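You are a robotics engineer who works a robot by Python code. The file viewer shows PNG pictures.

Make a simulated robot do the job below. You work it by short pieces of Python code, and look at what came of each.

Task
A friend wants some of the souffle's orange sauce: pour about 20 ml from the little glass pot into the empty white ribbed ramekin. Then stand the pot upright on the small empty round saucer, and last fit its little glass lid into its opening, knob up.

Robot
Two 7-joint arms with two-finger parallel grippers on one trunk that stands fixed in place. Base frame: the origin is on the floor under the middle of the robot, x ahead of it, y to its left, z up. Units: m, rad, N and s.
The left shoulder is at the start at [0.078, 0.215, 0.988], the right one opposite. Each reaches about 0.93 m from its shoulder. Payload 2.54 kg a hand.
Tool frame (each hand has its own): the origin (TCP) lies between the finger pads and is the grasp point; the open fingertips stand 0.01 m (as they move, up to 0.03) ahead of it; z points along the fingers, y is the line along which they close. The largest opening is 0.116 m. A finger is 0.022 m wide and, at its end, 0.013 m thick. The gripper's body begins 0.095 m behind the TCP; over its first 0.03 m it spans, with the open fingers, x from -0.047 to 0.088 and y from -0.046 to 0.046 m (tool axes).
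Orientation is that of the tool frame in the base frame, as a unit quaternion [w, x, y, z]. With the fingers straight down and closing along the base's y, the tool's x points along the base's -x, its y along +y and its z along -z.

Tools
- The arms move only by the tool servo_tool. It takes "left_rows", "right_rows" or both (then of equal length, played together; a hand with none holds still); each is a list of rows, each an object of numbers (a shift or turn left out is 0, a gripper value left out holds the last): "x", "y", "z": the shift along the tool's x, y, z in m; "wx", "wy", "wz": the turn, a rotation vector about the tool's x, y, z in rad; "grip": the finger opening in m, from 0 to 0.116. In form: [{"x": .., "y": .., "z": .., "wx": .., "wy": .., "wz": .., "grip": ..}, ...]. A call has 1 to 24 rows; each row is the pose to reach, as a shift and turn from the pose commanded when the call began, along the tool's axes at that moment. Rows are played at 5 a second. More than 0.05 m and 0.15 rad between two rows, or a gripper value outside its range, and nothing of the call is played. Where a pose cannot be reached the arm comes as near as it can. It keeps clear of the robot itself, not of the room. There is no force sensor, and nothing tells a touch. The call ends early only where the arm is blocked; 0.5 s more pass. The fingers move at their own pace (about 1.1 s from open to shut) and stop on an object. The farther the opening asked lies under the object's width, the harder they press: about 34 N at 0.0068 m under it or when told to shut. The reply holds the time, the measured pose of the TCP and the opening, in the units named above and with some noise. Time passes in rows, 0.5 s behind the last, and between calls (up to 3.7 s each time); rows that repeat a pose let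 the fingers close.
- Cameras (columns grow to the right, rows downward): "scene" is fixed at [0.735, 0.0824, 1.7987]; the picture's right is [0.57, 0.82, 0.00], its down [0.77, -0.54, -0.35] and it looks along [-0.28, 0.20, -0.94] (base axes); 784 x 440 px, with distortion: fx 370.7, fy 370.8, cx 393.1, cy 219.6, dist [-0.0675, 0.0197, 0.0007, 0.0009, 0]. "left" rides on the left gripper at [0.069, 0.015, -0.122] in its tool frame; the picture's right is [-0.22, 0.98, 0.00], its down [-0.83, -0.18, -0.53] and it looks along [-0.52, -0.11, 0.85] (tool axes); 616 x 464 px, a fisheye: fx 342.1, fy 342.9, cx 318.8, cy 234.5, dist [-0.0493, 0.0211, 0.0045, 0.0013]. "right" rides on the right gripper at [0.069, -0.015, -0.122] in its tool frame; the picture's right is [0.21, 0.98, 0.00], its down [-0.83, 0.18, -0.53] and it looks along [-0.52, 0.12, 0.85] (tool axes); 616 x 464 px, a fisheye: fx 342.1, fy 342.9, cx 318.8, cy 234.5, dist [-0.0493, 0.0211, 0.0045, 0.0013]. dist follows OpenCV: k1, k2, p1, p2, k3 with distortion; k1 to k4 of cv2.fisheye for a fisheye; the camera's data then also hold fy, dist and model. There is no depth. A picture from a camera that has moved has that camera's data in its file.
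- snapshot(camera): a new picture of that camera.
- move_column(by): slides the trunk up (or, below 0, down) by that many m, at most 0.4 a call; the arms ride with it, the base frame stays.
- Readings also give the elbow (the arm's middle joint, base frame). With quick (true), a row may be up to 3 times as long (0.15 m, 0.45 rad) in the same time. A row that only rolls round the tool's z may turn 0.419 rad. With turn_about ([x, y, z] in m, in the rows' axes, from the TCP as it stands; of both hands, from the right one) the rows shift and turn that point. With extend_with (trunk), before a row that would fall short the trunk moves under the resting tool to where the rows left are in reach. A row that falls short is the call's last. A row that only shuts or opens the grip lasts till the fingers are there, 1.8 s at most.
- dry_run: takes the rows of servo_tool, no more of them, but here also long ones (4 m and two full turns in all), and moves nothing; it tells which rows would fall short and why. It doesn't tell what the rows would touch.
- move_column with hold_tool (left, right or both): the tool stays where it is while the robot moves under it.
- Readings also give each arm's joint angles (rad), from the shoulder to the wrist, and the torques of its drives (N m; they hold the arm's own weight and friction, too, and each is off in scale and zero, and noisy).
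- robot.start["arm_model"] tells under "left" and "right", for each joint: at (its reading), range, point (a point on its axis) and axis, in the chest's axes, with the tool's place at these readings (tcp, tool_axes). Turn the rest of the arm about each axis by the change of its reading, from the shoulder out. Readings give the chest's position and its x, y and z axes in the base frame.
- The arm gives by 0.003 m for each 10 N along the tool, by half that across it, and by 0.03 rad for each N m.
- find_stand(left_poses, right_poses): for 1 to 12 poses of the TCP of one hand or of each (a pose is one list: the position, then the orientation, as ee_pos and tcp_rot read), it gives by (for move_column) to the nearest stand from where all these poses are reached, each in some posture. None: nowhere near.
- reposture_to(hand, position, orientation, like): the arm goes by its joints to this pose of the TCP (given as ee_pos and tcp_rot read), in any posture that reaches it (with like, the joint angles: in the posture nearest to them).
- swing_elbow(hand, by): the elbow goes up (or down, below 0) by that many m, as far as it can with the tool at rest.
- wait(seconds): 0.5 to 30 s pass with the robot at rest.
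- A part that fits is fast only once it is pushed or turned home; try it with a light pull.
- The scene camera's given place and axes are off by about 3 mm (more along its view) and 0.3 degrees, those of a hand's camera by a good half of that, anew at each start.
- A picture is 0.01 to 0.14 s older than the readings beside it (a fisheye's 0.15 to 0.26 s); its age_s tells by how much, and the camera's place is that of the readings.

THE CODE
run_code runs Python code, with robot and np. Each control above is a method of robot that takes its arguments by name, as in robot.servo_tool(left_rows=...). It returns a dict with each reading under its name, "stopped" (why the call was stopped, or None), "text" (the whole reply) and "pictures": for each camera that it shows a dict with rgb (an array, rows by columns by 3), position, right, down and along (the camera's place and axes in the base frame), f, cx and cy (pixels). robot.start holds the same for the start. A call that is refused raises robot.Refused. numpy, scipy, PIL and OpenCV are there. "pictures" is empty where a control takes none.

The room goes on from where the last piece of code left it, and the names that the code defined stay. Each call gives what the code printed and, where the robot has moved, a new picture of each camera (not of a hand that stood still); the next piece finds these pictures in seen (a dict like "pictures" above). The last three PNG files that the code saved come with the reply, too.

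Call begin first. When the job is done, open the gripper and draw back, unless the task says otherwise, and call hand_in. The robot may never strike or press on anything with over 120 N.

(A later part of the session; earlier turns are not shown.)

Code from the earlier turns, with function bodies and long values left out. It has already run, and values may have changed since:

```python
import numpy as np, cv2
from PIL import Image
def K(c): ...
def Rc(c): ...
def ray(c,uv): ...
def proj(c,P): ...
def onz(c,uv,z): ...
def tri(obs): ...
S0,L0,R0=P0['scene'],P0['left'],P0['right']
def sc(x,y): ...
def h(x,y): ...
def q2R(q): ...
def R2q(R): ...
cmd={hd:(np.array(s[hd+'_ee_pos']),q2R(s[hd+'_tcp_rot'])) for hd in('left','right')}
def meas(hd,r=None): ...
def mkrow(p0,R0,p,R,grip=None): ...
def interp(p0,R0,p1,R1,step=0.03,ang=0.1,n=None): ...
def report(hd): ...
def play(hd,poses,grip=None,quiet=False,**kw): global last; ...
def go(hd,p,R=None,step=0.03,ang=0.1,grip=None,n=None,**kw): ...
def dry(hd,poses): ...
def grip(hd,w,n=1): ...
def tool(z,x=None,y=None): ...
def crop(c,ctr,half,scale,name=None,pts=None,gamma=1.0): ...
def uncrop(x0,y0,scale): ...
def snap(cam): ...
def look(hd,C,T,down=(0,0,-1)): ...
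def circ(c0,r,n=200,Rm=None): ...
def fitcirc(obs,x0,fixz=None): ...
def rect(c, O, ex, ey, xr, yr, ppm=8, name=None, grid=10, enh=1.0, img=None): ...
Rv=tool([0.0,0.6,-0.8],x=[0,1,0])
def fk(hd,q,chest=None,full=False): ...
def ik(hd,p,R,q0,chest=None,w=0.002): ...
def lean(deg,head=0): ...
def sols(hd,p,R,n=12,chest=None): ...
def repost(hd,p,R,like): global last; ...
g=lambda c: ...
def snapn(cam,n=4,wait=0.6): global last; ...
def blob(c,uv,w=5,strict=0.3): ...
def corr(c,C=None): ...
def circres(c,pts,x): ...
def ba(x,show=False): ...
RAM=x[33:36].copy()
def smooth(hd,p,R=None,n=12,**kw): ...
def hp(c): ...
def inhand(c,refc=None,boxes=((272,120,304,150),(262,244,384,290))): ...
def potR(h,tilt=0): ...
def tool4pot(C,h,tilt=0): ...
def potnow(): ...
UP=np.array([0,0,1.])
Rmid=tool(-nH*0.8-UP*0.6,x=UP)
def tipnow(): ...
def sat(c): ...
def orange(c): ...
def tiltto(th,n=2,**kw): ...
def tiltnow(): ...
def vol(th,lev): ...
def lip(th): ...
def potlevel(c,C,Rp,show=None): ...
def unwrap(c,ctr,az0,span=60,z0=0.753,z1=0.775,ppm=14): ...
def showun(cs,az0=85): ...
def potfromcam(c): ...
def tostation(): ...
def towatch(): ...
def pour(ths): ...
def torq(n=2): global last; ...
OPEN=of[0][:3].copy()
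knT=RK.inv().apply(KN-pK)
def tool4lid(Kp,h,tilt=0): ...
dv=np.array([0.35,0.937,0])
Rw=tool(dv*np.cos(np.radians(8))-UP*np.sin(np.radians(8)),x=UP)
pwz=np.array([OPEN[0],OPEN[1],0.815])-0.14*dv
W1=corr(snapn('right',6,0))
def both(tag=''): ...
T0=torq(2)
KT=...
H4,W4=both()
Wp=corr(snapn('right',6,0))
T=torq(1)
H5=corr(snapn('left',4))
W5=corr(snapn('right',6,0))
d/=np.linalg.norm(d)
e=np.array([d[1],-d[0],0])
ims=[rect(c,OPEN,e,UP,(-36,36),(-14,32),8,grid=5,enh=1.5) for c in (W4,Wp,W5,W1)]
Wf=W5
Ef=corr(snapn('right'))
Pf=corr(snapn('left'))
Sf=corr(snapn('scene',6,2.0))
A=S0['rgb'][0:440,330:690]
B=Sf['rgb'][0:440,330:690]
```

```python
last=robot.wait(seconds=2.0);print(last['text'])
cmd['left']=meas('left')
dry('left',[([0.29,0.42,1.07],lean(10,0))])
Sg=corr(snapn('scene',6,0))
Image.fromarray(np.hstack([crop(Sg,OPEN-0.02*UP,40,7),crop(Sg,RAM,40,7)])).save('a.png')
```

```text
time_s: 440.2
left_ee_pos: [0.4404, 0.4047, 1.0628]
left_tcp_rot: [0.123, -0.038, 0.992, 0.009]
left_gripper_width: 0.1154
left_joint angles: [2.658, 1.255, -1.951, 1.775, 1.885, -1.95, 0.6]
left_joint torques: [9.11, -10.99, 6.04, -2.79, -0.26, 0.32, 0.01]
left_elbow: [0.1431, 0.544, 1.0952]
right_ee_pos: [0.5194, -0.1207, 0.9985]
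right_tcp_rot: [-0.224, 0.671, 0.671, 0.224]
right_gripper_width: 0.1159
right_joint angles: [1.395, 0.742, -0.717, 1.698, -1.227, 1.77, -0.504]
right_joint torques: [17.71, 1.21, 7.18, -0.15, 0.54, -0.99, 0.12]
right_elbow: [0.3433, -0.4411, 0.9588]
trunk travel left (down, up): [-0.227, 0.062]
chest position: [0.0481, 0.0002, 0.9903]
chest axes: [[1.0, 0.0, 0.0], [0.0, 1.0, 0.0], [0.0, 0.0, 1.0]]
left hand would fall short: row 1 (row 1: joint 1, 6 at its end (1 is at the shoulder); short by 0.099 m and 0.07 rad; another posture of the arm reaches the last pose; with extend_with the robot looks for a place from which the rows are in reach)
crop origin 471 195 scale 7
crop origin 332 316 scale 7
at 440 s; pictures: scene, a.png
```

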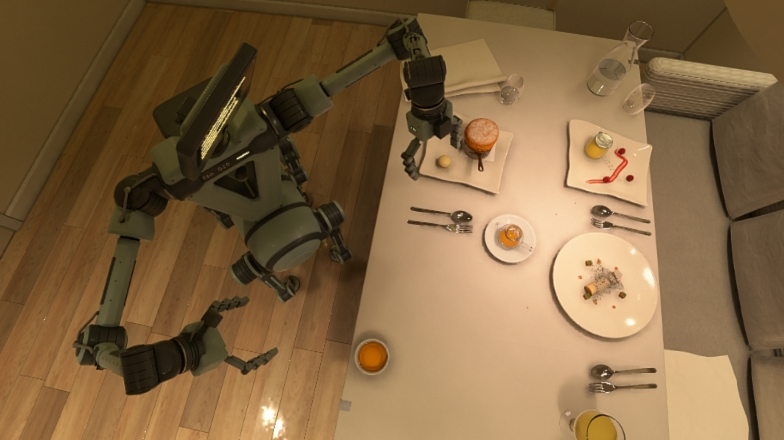

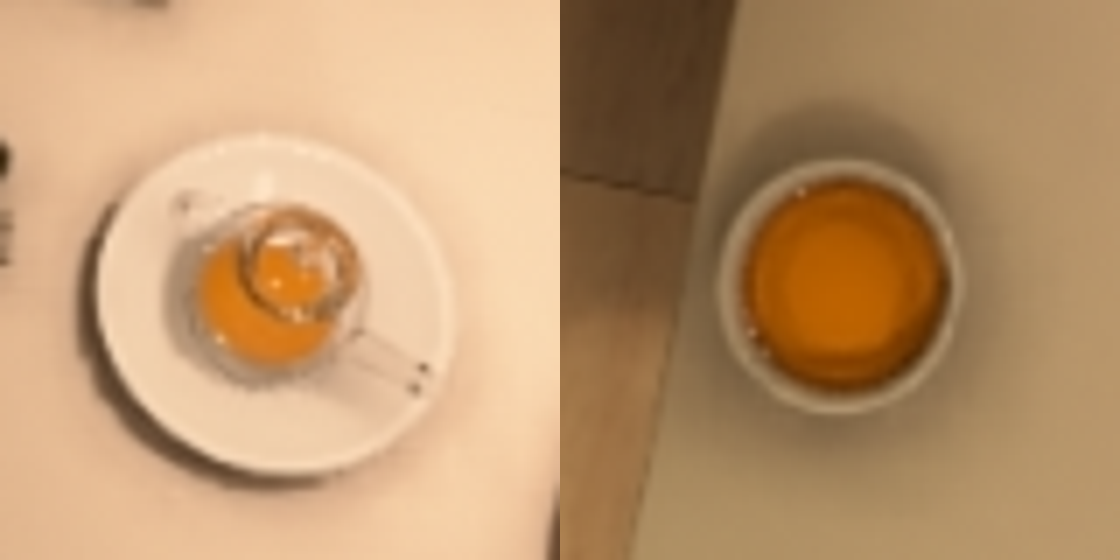

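Request:
hand_in()

```text
Handed in.
```

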